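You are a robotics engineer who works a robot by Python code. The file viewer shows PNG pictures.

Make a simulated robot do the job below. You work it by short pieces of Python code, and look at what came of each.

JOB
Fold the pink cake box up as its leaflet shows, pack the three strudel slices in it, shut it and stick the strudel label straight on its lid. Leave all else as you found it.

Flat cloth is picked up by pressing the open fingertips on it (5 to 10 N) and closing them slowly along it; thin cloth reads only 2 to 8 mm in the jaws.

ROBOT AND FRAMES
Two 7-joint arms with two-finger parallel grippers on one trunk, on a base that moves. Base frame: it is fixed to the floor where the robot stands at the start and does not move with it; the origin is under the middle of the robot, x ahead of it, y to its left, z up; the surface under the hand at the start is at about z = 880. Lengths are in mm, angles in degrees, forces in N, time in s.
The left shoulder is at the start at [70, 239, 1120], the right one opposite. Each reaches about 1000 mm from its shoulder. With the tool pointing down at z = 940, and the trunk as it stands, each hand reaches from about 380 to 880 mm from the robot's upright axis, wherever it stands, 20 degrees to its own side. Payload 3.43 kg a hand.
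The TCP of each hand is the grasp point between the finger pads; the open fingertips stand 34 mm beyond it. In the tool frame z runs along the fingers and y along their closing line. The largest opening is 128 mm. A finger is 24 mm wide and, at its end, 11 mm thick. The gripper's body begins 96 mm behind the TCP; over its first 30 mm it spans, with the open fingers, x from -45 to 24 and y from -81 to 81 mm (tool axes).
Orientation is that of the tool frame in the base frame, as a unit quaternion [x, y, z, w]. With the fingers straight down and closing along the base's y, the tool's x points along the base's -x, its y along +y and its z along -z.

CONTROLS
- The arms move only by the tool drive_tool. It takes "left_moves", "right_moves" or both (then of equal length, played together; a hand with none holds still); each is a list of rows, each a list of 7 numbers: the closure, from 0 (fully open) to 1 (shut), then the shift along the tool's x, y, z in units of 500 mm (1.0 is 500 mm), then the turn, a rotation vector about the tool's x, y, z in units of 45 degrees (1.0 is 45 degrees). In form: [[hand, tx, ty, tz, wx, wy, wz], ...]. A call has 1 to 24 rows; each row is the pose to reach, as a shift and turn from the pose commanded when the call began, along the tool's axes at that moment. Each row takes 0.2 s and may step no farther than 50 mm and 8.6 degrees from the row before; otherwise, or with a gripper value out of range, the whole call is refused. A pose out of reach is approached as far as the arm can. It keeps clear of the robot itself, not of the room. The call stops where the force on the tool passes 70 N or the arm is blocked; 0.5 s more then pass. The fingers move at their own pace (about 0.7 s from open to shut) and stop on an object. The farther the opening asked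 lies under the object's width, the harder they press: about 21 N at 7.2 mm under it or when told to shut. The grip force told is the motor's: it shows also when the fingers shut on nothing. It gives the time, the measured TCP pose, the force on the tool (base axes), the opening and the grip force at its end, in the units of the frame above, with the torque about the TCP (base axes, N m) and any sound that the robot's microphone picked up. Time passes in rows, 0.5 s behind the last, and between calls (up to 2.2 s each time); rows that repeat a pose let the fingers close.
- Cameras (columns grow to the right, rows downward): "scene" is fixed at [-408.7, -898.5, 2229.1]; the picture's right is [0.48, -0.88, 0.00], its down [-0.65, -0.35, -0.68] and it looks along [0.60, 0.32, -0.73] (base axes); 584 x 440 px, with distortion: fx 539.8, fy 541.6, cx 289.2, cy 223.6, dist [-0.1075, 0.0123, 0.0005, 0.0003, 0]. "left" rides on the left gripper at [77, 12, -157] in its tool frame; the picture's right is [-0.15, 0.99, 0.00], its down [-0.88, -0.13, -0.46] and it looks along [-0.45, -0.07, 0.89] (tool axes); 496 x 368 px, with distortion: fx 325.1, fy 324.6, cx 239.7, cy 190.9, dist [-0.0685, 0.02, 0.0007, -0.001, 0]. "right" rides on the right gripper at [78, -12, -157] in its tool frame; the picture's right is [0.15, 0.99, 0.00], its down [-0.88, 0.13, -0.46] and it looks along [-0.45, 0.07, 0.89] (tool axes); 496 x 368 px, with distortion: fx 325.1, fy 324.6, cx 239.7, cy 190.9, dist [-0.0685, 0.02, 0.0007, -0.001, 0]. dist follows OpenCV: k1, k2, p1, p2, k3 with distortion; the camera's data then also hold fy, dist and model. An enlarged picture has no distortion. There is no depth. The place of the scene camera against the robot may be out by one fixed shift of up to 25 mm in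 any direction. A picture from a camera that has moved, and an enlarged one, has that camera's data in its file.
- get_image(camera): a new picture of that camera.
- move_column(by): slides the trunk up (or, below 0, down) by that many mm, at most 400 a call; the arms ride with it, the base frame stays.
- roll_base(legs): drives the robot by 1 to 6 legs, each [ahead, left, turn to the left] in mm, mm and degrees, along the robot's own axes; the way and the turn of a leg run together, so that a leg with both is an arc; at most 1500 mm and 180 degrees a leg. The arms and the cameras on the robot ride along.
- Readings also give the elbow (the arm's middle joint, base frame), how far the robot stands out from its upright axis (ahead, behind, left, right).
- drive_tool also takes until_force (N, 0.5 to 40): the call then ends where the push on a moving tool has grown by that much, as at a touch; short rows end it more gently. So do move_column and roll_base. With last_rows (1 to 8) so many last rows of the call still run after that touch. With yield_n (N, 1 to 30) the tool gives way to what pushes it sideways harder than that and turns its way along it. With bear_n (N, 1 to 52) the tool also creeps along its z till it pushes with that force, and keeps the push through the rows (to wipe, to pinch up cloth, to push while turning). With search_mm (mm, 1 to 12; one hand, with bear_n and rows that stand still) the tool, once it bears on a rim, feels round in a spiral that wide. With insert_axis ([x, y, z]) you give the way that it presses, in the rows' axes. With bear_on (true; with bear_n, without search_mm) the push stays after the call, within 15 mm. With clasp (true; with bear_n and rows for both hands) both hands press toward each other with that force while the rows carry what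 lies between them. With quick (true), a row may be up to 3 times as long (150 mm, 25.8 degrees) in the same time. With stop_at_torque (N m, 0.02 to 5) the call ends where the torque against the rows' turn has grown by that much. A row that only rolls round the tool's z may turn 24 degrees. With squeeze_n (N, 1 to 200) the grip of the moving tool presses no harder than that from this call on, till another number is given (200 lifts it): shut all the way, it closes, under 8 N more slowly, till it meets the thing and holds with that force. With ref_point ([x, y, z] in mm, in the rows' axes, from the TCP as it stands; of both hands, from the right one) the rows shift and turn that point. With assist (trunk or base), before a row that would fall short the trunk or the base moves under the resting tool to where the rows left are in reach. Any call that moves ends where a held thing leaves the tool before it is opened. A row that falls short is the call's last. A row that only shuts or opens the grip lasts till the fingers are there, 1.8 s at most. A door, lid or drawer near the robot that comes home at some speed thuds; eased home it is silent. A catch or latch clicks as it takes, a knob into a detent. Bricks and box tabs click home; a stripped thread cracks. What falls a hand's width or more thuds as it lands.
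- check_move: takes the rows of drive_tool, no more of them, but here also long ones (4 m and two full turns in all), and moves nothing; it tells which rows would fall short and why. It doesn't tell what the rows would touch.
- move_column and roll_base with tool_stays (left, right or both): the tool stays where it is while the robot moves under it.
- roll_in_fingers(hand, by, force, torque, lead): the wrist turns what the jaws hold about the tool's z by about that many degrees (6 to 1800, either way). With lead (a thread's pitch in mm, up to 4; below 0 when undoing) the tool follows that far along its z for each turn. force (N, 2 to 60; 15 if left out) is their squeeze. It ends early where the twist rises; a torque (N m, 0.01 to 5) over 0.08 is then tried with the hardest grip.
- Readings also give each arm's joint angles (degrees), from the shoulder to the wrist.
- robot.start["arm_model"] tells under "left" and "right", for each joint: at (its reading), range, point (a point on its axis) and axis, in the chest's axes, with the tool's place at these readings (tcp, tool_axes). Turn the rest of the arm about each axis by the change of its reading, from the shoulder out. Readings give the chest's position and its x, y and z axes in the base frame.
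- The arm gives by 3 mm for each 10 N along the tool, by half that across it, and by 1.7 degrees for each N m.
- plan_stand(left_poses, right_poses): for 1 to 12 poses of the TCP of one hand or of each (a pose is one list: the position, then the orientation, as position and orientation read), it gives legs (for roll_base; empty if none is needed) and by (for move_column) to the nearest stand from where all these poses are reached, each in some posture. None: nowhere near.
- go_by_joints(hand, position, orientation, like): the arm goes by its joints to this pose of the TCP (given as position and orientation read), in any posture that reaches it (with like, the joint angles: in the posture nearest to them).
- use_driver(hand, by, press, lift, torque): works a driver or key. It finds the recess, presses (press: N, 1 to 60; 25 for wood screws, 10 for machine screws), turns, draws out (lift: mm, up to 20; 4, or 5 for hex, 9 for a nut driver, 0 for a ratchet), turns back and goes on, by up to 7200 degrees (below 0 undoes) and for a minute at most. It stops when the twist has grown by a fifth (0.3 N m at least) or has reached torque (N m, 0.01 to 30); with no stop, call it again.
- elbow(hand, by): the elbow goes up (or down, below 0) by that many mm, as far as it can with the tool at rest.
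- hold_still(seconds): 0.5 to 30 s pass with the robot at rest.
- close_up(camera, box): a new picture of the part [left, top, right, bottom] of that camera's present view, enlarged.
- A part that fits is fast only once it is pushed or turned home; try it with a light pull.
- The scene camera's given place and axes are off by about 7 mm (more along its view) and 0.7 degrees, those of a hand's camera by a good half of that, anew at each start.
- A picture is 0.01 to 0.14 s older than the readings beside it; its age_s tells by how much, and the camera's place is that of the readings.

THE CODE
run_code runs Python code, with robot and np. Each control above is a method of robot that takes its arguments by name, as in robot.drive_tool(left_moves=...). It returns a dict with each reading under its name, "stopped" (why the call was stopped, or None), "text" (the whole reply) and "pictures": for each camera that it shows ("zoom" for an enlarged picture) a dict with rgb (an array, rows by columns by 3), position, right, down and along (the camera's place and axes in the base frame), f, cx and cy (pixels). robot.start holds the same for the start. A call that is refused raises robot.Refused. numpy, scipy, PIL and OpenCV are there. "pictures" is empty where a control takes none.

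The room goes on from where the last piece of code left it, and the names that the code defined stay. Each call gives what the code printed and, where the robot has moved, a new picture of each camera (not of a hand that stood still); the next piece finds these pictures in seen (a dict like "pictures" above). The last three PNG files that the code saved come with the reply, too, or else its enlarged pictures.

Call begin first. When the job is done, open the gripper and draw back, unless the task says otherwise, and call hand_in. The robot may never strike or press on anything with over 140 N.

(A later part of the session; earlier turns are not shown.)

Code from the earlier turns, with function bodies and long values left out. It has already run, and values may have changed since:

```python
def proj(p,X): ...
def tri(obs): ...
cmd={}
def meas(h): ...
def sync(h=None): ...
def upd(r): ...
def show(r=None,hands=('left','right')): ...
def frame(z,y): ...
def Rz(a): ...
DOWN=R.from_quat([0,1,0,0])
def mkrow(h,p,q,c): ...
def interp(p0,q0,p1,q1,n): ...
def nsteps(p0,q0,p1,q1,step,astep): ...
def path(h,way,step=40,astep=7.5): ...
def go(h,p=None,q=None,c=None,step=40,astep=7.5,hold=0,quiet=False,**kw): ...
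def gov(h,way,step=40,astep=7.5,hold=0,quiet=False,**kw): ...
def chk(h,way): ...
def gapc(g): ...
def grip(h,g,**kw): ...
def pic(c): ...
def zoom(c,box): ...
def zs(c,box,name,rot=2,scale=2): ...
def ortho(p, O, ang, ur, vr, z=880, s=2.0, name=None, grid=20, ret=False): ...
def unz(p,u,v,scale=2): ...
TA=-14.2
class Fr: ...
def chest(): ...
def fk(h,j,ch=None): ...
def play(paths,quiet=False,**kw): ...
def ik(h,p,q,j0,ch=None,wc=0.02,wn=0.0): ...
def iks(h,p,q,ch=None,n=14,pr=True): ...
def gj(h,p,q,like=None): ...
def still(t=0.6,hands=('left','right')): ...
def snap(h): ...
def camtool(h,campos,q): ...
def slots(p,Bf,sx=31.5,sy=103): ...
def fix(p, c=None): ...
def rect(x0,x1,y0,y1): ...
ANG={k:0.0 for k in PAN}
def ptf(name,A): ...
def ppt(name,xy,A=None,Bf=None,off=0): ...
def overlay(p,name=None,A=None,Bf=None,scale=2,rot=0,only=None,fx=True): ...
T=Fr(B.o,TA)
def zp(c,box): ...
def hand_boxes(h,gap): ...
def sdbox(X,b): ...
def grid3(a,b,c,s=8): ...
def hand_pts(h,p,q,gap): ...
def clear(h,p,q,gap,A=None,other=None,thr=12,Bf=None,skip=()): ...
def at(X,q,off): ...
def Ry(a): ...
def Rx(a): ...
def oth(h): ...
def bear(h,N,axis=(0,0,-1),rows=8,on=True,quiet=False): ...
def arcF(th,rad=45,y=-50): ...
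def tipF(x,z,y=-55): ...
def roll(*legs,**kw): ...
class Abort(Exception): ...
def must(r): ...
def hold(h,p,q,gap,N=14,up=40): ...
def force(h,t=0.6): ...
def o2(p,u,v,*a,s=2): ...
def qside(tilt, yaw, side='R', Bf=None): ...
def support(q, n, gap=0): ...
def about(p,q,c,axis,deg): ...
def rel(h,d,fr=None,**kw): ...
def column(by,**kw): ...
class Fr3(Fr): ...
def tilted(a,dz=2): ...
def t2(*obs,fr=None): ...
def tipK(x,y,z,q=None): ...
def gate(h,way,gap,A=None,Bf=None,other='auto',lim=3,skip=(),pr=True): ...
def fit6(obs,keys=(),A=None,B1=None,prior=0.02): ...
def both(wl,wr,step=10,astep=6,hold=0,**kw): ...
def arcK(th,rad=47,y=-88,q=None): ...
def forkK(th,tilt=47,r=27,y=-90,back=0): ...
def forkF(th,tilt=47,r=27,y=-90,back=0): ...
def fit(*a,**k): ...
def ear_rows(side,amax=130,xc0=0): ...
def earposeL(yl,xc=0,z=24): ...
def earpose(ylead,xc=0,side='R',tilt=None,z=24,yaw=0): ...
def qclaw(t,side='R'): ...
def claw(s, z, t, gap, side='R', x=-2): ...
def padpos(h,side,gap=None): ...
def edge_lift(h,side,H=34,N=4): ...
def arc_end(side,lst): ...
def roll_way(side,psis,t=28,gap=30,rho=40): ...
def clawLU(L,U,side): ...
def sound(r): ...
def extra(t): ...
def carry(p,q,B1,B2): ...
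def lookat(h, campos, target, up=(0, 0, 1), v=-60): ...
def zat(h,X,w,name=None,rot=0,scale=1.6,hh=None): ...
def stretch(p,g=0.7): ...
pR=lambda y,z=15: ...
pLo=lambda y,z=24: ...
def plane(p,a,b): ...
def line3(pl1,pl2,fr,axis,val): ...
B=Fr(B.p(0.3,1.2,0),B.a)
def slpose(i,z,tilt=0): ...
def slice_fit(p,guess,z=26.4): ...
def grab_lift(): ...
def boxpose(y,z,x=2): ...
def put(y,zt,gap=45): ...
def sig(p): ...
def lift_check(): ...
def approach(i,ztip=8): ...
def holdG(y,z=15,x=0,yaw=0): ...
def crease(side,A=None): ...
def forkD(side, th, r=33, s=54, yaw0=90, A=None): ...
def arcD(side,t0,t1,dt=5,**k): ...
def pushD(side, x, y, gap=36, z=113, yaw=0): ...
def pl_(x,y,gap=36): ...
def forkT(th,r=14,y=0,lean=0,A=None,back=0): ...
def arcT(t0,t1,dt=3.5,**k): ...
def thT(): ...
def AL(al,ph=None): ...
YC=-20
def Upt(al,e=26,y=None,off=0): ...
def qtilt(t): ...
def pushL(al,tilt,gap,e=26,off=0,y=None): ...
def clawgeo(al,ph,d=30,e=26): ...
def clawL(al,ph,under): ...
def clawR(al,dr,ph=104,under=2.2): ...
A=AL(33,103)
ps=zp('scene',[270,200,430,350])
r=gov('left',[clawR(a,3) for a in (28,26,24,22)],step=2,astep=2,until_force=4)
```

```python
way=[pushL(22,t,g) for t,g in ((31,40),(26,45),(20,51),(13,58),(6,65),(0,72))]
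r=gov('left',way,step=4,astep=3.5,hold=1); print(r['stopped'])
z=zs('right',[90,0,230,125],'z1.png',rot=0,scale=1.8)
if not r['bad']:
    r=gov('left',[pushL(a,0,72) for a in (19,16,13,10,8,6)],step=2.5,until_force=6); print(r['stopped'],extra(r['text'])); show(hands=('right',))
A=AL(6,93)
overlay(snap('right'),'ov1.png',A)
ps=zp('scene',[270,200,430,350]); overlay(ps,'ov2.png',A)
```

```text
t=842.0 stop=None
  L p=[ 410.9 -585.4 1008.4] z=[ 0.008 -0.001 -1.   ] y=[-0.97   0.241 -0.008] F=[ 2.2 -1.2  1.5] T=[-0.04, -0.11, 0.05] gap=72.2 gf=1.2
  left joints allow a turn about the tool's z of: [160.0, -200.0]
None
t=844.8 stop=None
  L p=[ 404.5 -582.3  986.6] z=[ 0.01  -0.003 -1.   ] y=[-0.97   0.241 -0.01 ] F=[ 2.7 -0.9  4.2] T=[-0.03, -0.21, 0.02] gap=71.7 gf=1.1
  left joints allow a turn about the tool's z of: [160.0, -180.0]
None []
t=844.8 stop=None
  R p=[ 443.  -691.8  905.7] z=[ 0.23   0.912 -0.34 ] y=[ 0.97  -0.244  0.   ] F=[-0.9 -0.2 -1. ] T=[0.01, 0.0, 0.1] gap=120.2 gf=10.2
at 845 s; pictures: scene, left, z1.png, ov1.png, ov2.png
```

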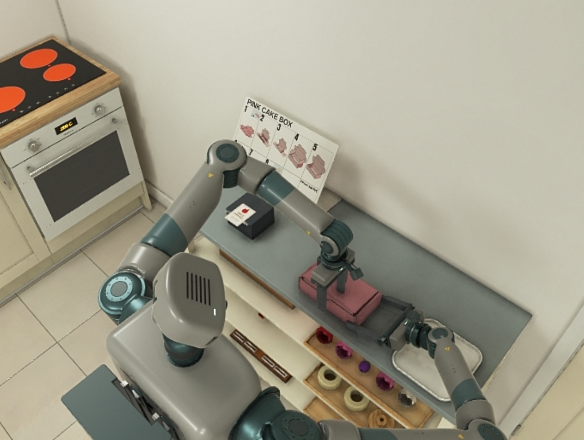

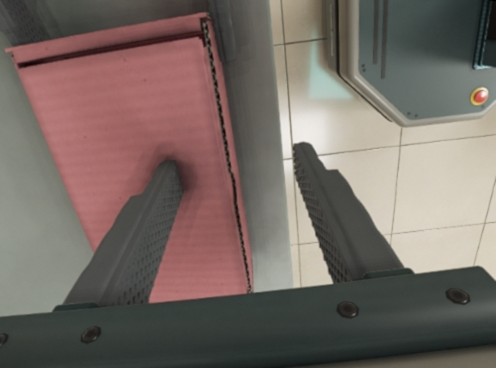

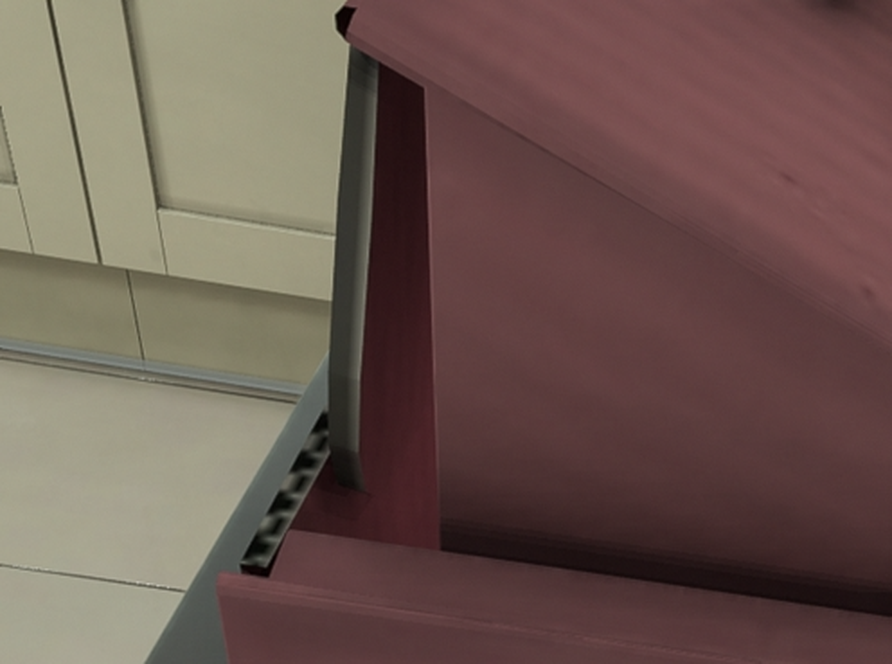

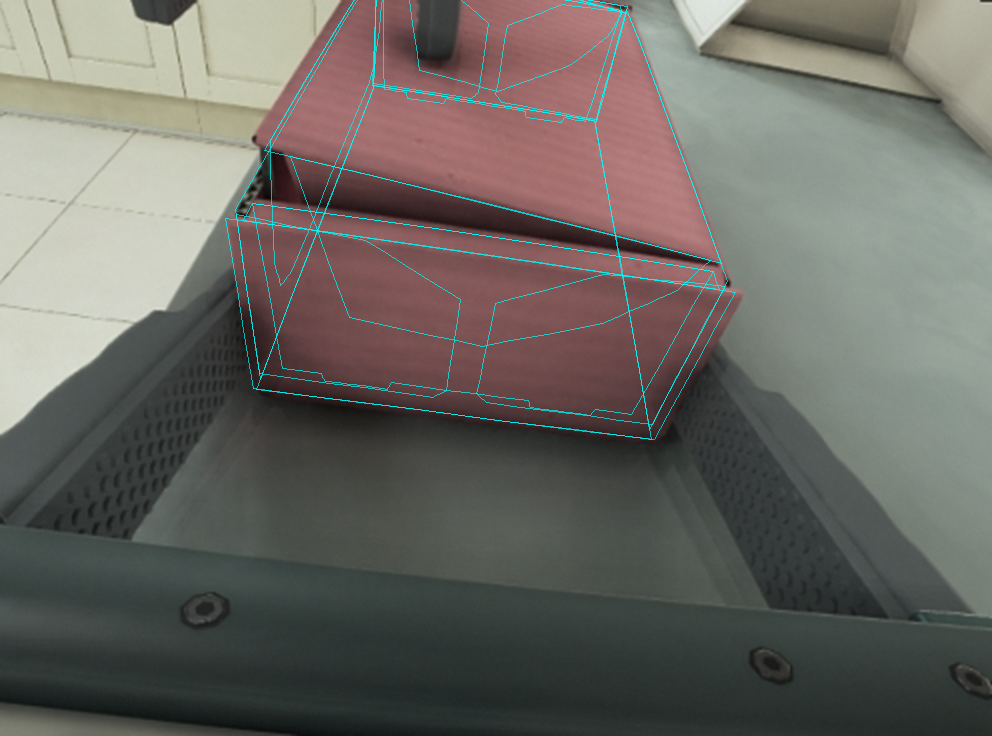

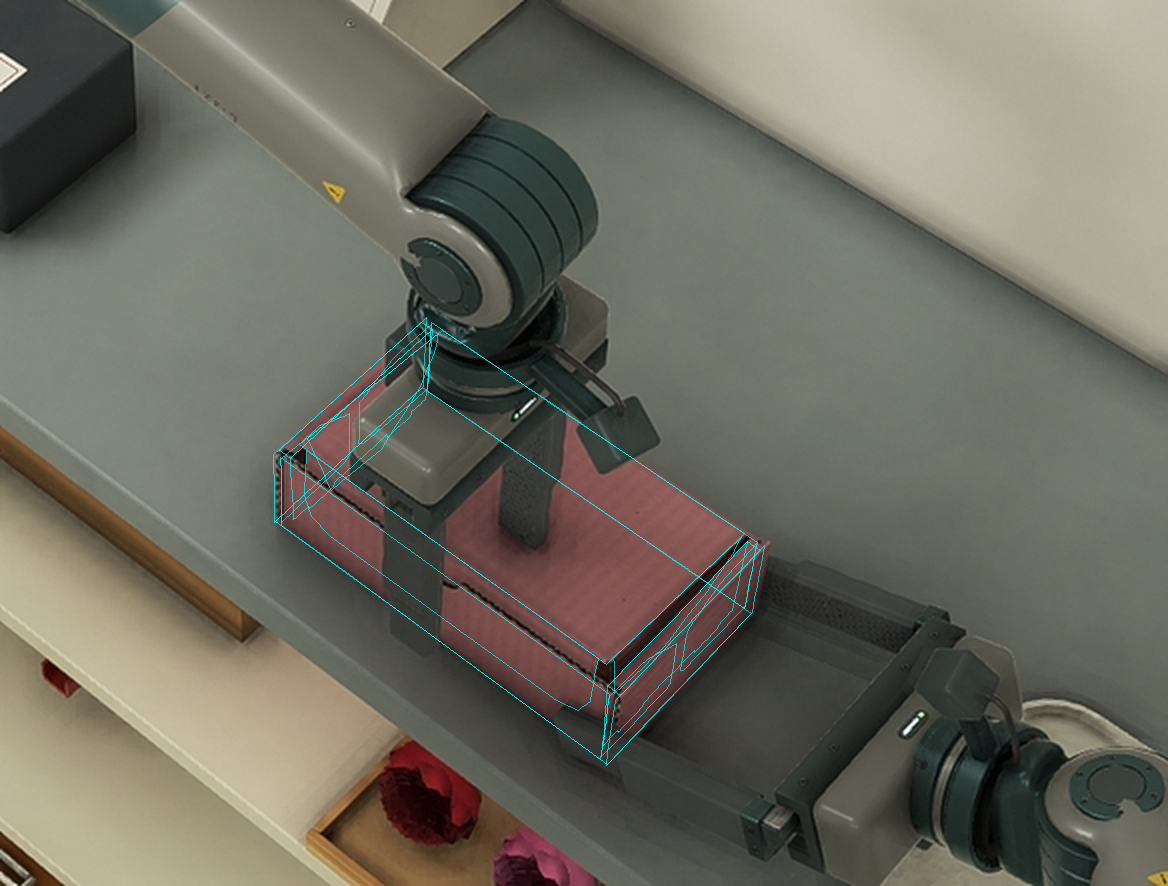

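```python
r=gov('left',[pushL(a,0,72) for a in (4,2,0,-1.5,-3)],step=1.2,until_force=5); print(r['stopped'],extra(r['text'])); show(hands=('right',))
p,q=meas('left'); print(B.inv(p+q.apply([0,-36,34])), force('left',1.0))
A=AL(0,90)
overlay(snap('right'),'ov1.png',A)
z=zs('right',[90,20,390,170],'z1.png',rot=0,scale=2)
ps=zp('scene',[270,200,430,350]); overlay(ps,'ov2.png',A)
```

```text
t=846.9 stop=stopped in row 8 (left hand): the force on the tool changed by as much as was asked; the commanded pose now lies on the row's line, as far along as the tool got
  L p=[ 403.8 -584.4  980. ] z=[ 0.006 -0.001 -1.   ] y=[-0.97   0.241 -0.006] F=[0.  1.  0.4] T=[0.0, -0.01, 0.01] gap=71.4 gf=0.0
  left joints allow a turn about the tool's z of: [160.0, -180.0] | stopped in row 8 (left hand): the force on the tool changed by as much as was asked; the commanded pose now lies on the row's line, as far along as the tool got
stopped in row 8 (left hand): the force on the tool changed by as much as was asked; the commanded pose now lies on the row's line, as far along as the tool got ["stopped in row 8 (left hand): the force on the tool changed by as much as was asked; the commanded pose now lies on the row's line, as far along as the tool got"]
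t=846.9 stop=None
  R p=[ 443.3 -691.8  905.7] z=[ 0.231  0.912 -0.339] y=[ 0.969 -0.246  0.001] F=[-1.   0.5  0.3] T=[-0.18, -0.02, 0.01] gap=120.3 gf=11.0
[-27.9 -20.4  66.2] [-0.7  0.6 -0.9]
at 848 s; pictures: scene, left, ov1.png, z1.png, ov2.png
```

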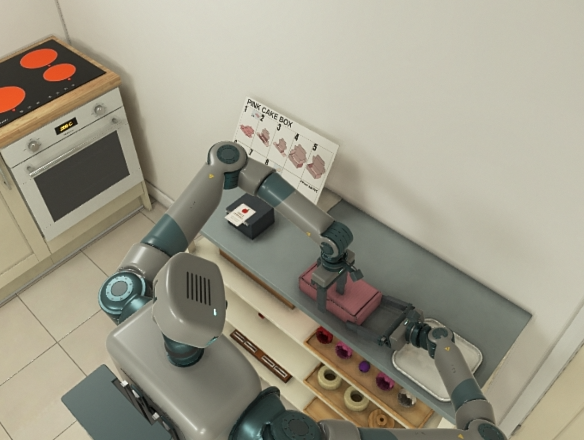

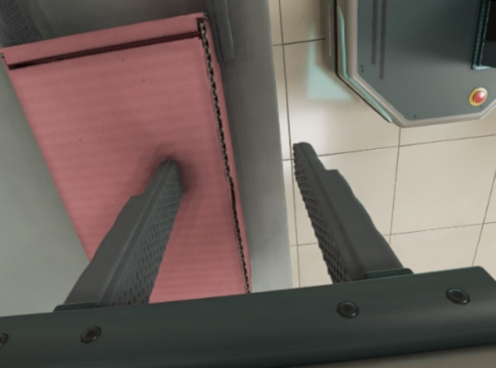

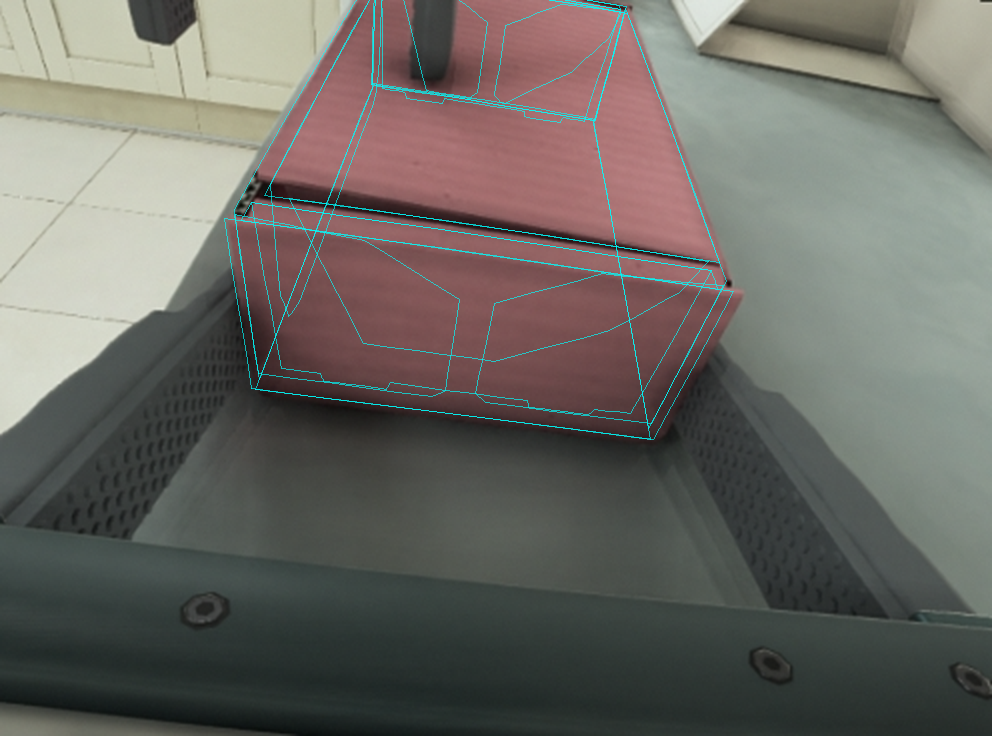

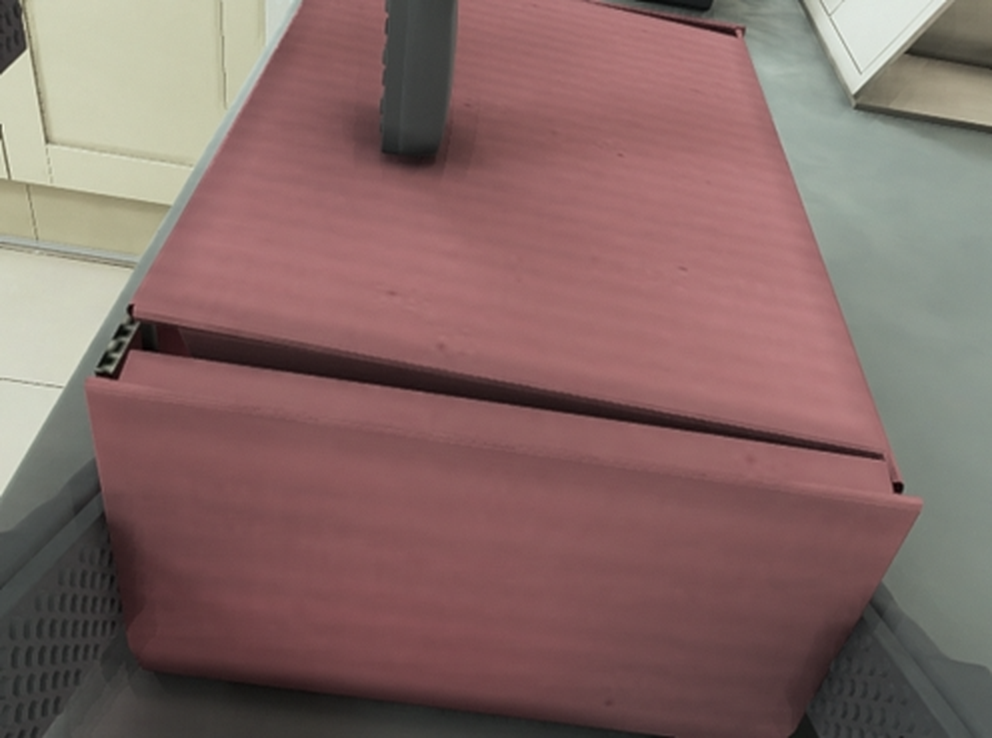

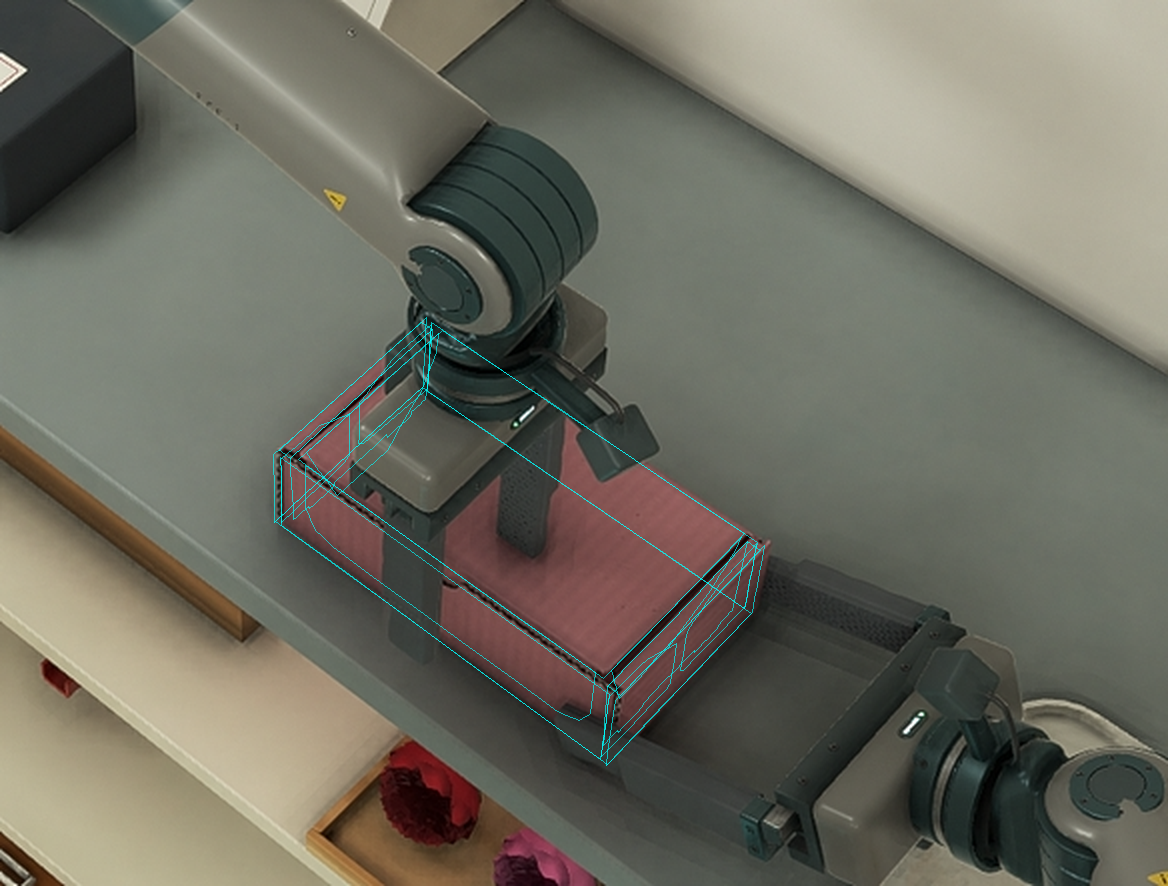

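```python
z=zs('right',[105,60,185,125],'z1.png',rot=0,scale=1.8)
p,q=cmd['right']
r=play({'right':[(p,q,gapc(128))]*4},squeeze_n=200)
z=zs('right',[105,60,185,125],'z2.png',rot=0,scale=1.8)
z=zs('left',[150,0,290,150],'z3.png',rot=0,scale=1.8)
```

```text
t=849.1 stop=None
  R p=[ 442.8 -691.8  905.6] z=[ 0.233  0.912 -0.337] y=[ 0.969 -0.247  0.001] F=[ 0.6 -0.4  0. ] T=[0.0, -0.04, -0.01] gap=128.0 gf=0.0
  right joints allow a turn about the tool's z of: [320.0, -100.0]
at 849 s; pictures: scene, right, z1.png, z2.png, z3.png
```

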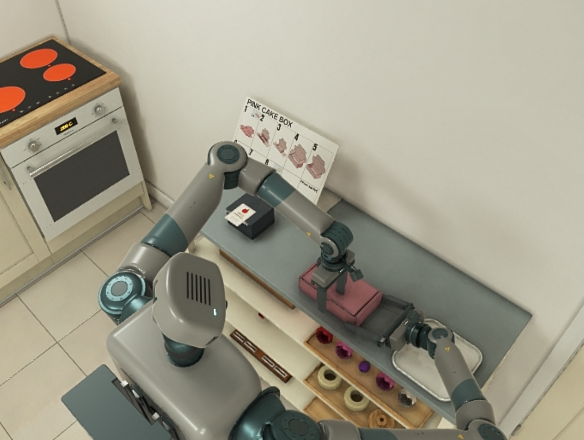

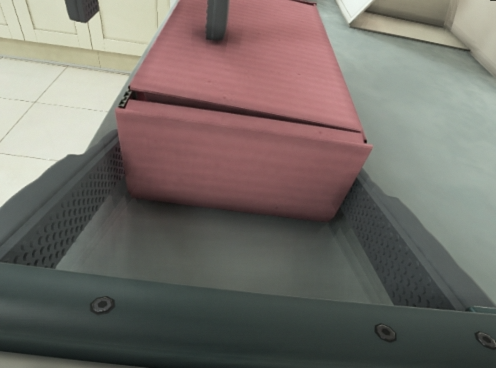

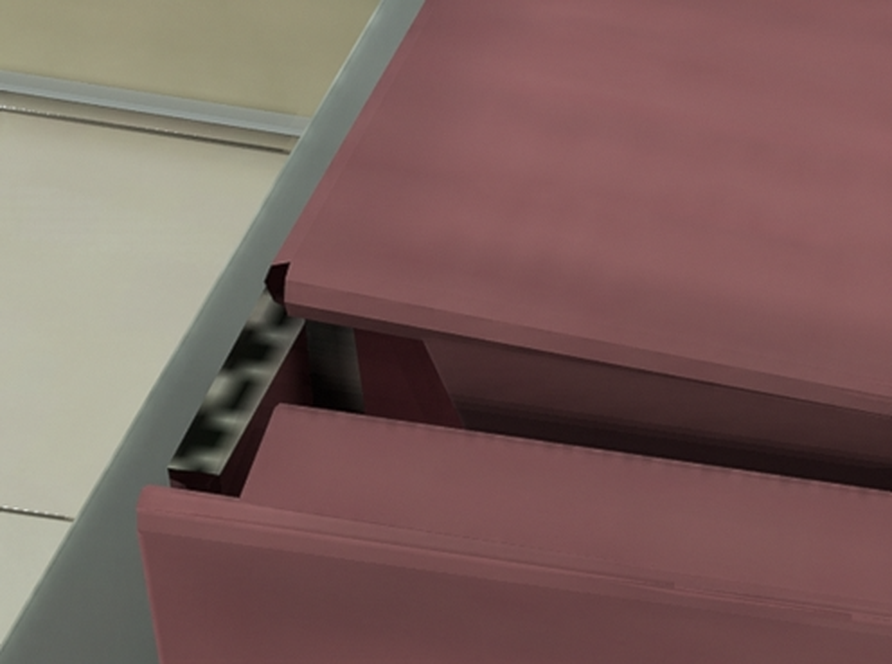

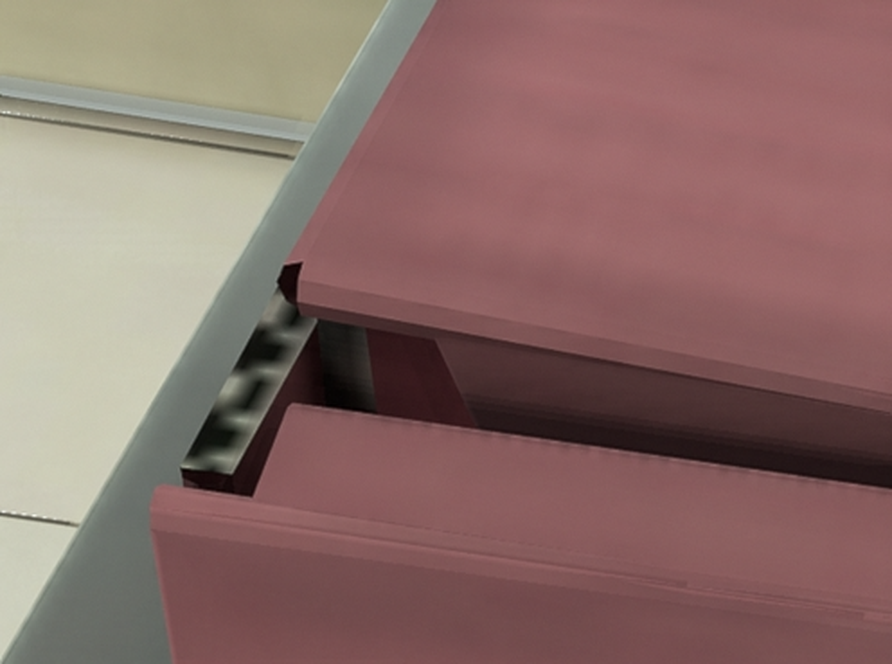

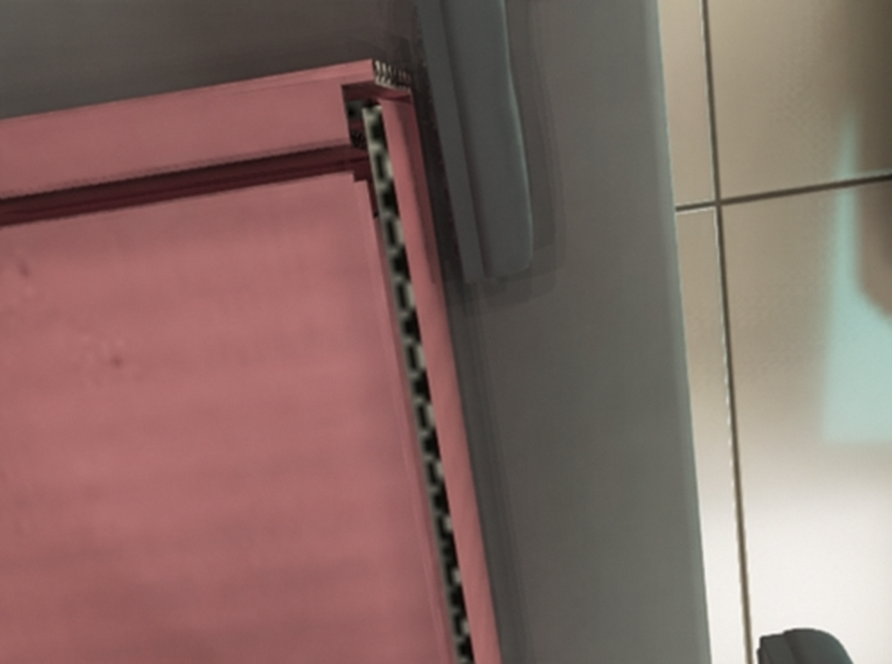

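```python
def tipz():
    p,q=meas('left'); return B.inv(p+q.apply([0,-36,34]))
w=pushL(0,0,72); base=w[0]-[0,0,B.inv(Upt(0))[2]]
for zc in (66,64,62,60.5,59,57.5,56):
    r=go('left',base+[0,0,zc],w[1],step=1.5,hold=2,quiet=True)
    F=force('left',0.5); print(zc,tipz(),F,extra(r['text'])[:1])
    if F[2]>11: break
z=zs('right',[105,60,185,125],'z1.png',rot=0,scale=1.8)
z=zs('right',[90,20,390,170],'z2.png',rot=0,scale=2)
```

```text
66 [-29.5 -20.7  66.9] [-0.6  1.1 -0.3] []
64 [-27.6 -19.7  63.5] [ 0.2 -0.7  1.9] []
62 [-27.6 -18.8  62.7] [-1.2  0.   1.7] []
60.5 [-27.7 -19.3  60.9] [-1.4  0.2  1.3] []
59 [-28.3 -19.7  59.4] [-0.5  0.7  1.6] []
57.5 [-27.1 -19.8  59.3] [-0.7  1.5  4. ] []
56 [-26.9 -19.9  59.2] [-1.3  2.   5.9] []
at 859 s; pictures: scene, left, z1.png, z2.png
```

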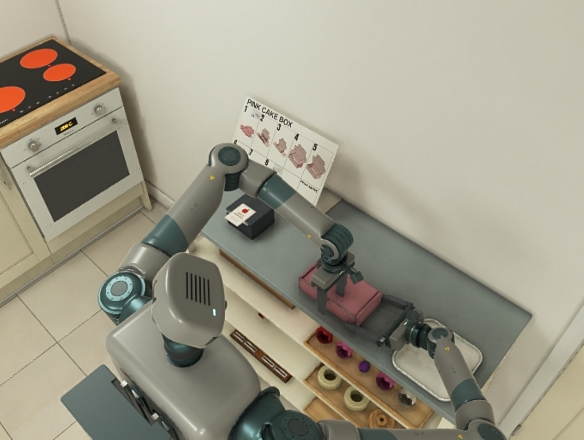

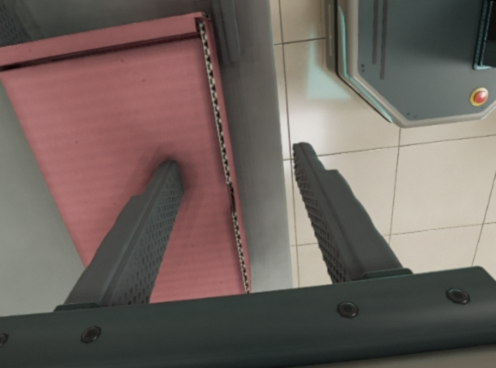

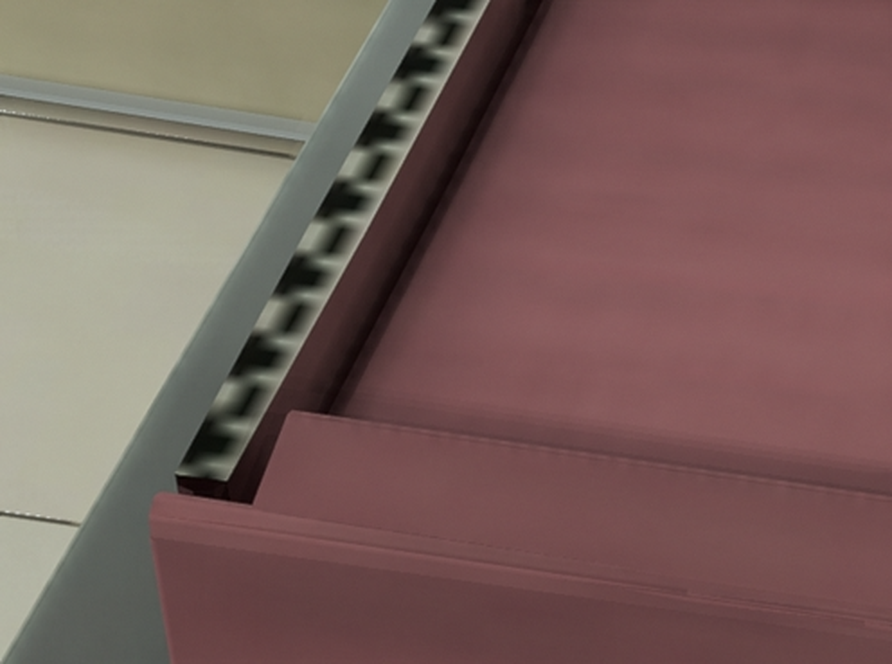

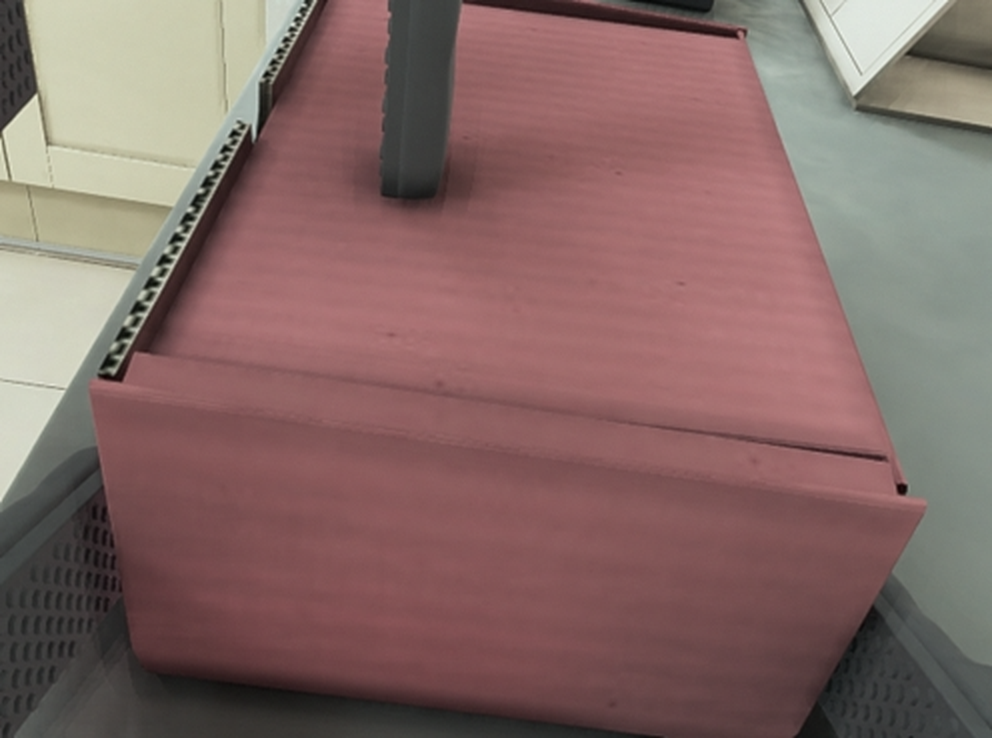

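```python
r=go('left',base+[0,0,75],w[1],step=3,hold=2,quiet=True); print(extra(r['text'])[:2])
still(3)
z=zs('right',[105,60,185,125],'z1.png',rot=0,scale=1.8)
z=zs('right',[90,20,390,170],'z2.png',rot=0,scale=2)
ps=zp('scene',[270,200,430,350]); overlay(ps,'ov2.png',AL(0,90),only=['base'])
```

```text
[]
t=863.9 stop=None
  L p=[ 404.6 -584.2  989.3] z=[-0.007  0.002 -1.   ] y=[-0.97   0.243  0.007] F=[1.2 0.2 0. ] T=[0.0, -0.02, 0.0] gap=71.7 gf=0.1
  R p=[ 443.1 -691.8  905.6] z=[ 0.232  0.912 -0.339] y=[ 0.969 -0.247 -0.   ] F=[-0.2 -0.6  0. ] T=[0.01, 0.03, -0.02] gap=128.0 gf=0.1
at 864 s; pictures: scene, left, z1.png, z2.png, ov2.png
```

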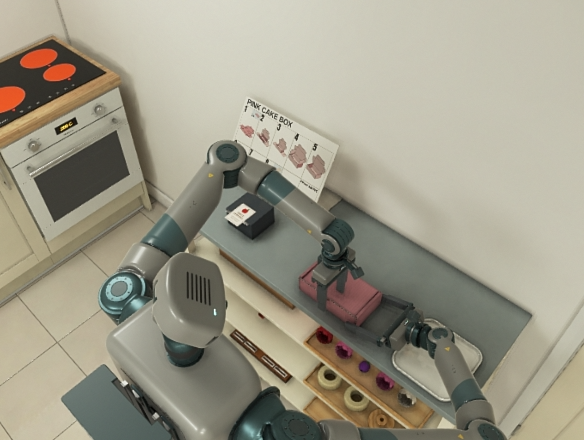

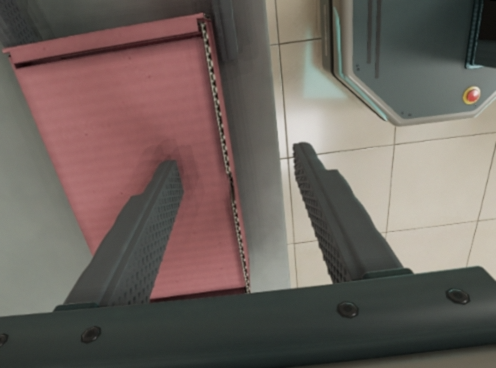

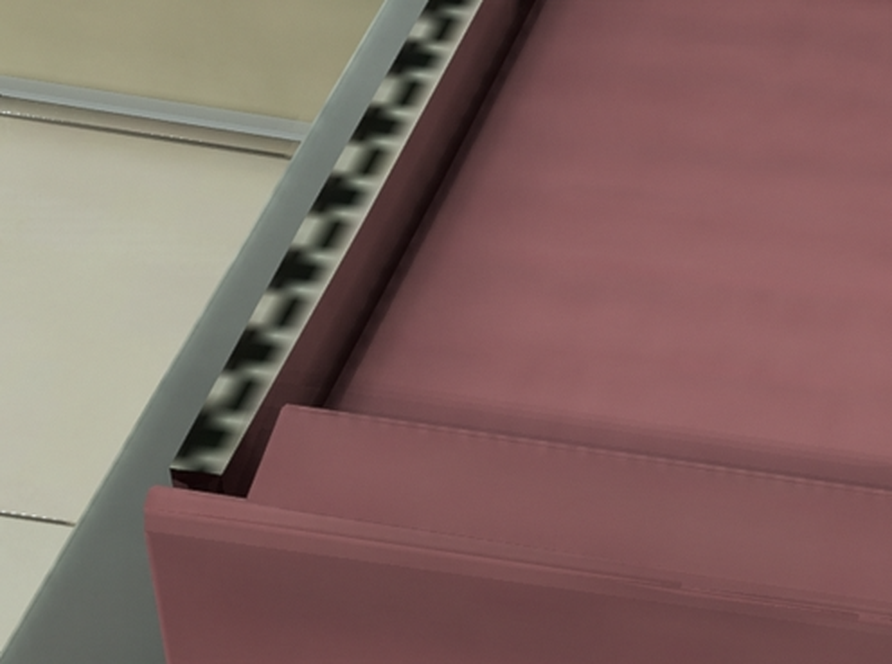

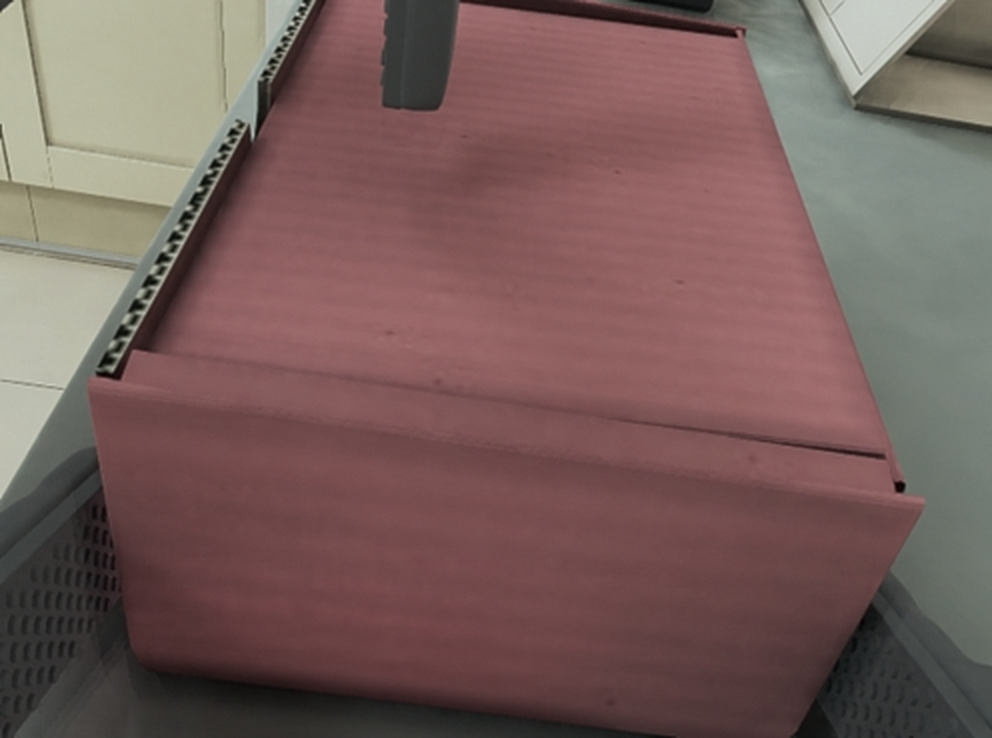

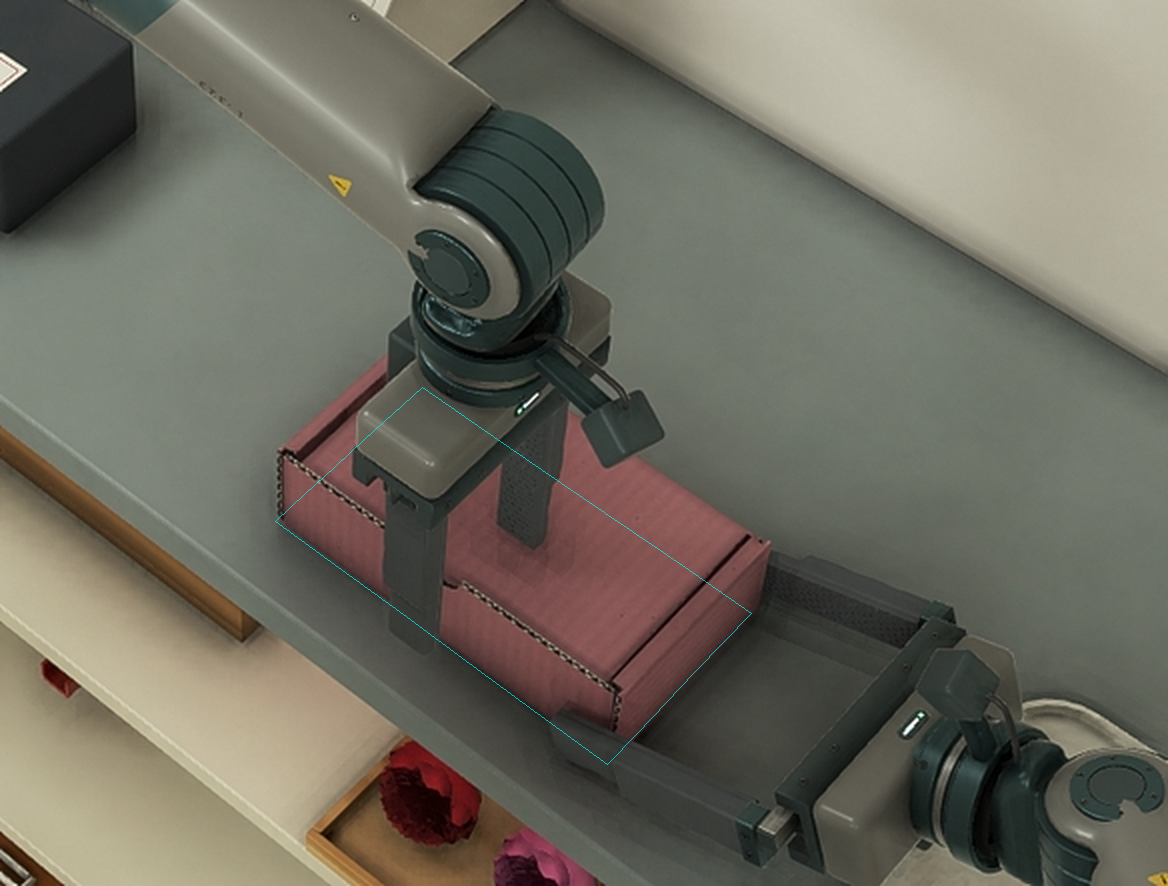

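```python
p0,q0=cmd['left']
must(go('left',p0+[0,0,110],step=20,quiet=True))
must(gov('right',[holdG(-100,17,0.4),holdG(-118,21,0.4)],step=4,until_force=3,quiet=True))
must(gov('right',[holdG(-140,34),holdG(-175,80),holdG(-215,150)],step=15))
ANG.update(lid=92,tuck=88)
ps=zp('scene',[270,215,410,350]); overlay(ps,'ov2.png',only=['base','lid','rL','rR'])
pd=zs('scene',[215,180,285,245],'z1.png',rot=0,scale=1.8)
print(B.inv(T.p(0,334,73)))
```

```text
t=870.8 stop=None
  R p=[ 408.8 -820.6 1040.9] z=[ 0.231  0.912 -0.34 ] y=[ 0.969 -0.246 -0.001] F=[0.1 0.3 0.4] T=[0.02, 0.03, -0.02] gap=128.0 gf=0.1
  right joints allow a turn about the tool's z of: [300.0, -100.0]
[  0.3 408.4  73. ]
at 871 s; pictures: scene, right, left, ov2.png, z1.png
```

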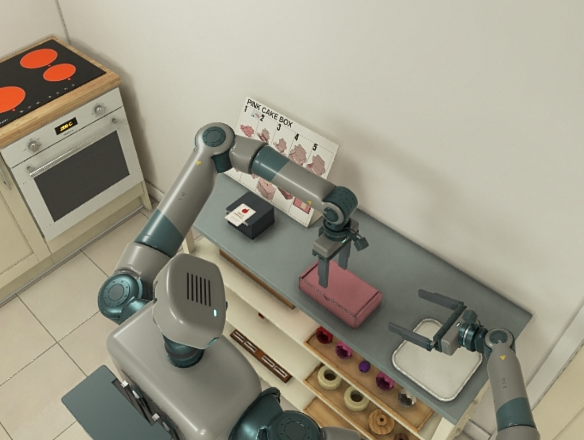

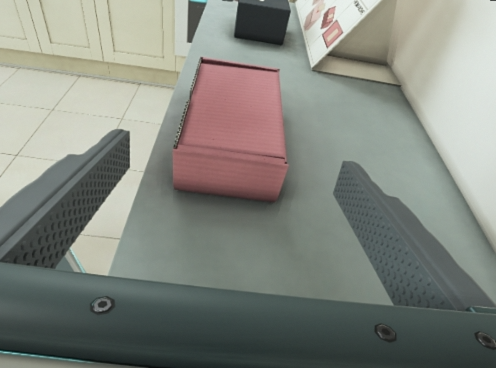

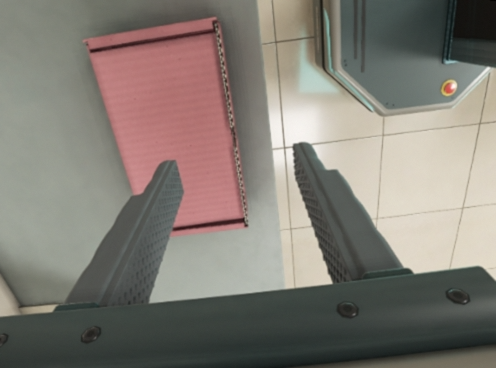

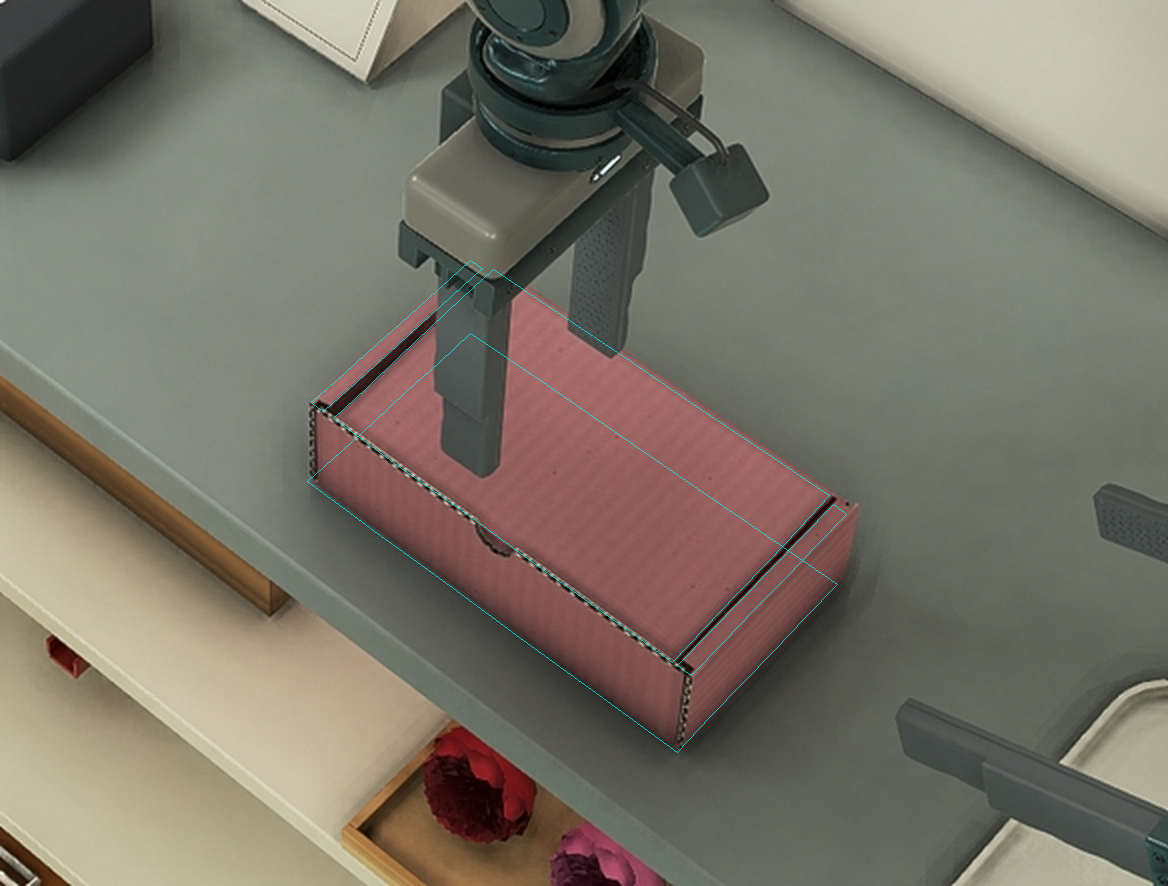

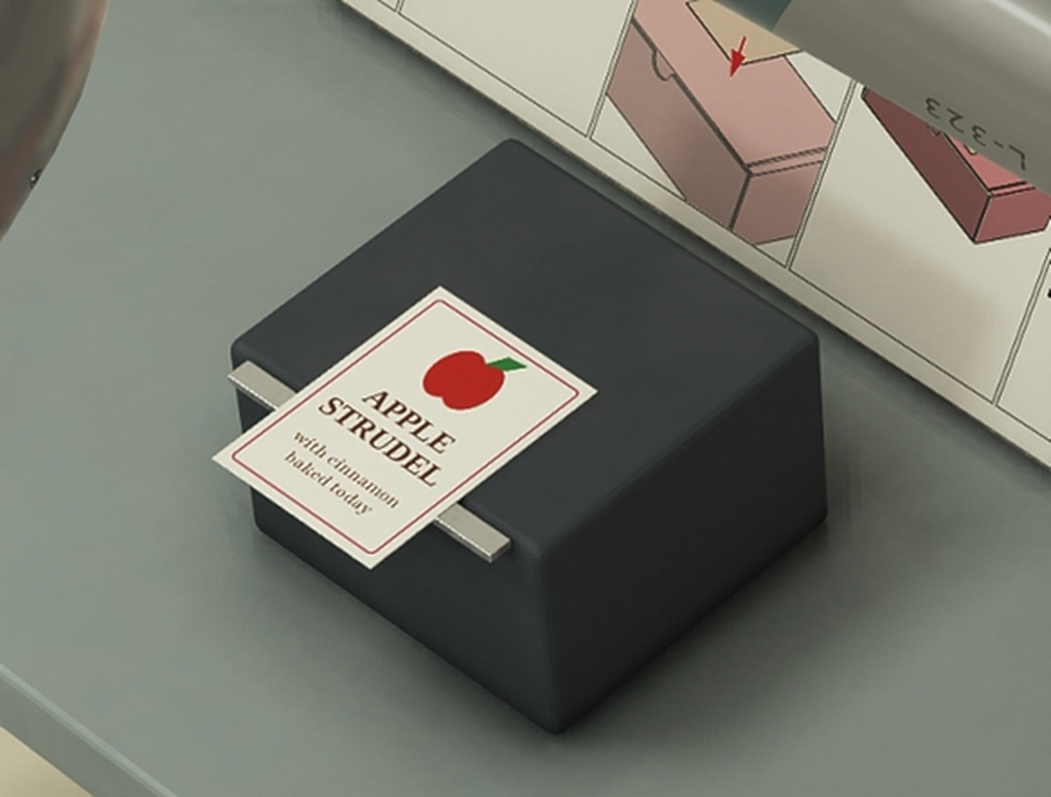

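```python
import cv2
src=np.float32([[109,237],[760,141],[841,520],[208,613]]); dst=np.float32([[-61.2,-111],[-61.2,111],[61.2,111],[61.2,-111]])
Hm=cv2.getPerspectiveTransform(src,dst); L=cv2.perspectiveTransform(np.float32([[[299,270],[477,243],[540,507],[366,534]]]),Hm)[0]; print(L,L.mean(0))
qv=Rz(TA)*DOWN
wl=[(cmd['left'][0]+[0,0,40],Rz(TA+60)*DOWN),(T.p(20,334,190),qv)]
ok=gate('left',wl,72); print(ok)
wr=[(at(B.p(-20,-150,190),qside(88,0),(0,0,34)),qside(88,0))]
ok2=gate('right',wr,128); print(ok2)
if ok and ok2:
    must(gov('left',wl,step=35,astep=6,quiet=True)); must(go('left',c=gapc(110),hold=1))
    must(gov('right',wr,step=25,astep=5,hold=1))
    PL1=zat('left',T.p(0,334,73),200,'z1.png',rot=2,scale=2)
    PR1=zat('right',T.p(10,334,60),90,'z2.png',scale=2)
```

```text
[[-42.5 -51.2]
 [-42.8   9.9]
 [ 42.8  10.1]
 [ 43.3 -50.8]] [  0.2 -20.5]
  0 []
  1 []
every row is in reach
True
  0 []
every row is in reach
True
t=876.7 stop=None
  L p=[ 587.9 -187.9 1068.5] z=[-0.    -0.002 -1.   ] y=[ 0.246  0.969 -0.002] F=[-0.7 -0.2 -0.6] T=[0.0, 0.01, -0.03] gap=109.5 gf=0.0
  left joints allow a turn about the tool's z of: [20.0, -320.0]
t=878.1 stop=None
  R p=[ 408.2 -753.5 1071. ] z=[ 0.243  0.97  -0.029] y=[ 0.97  -0.243 -0.001] F=[ 0.2  0.1 -0.1] T=[-0.02, -0.02, -0.01] gap=128.0 gf=0.1
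  right joints allow a turn about the tool's z of: [310.0, -110.0]
at 878 s; pictures: scene, right, left, z1.png, z2.png
```

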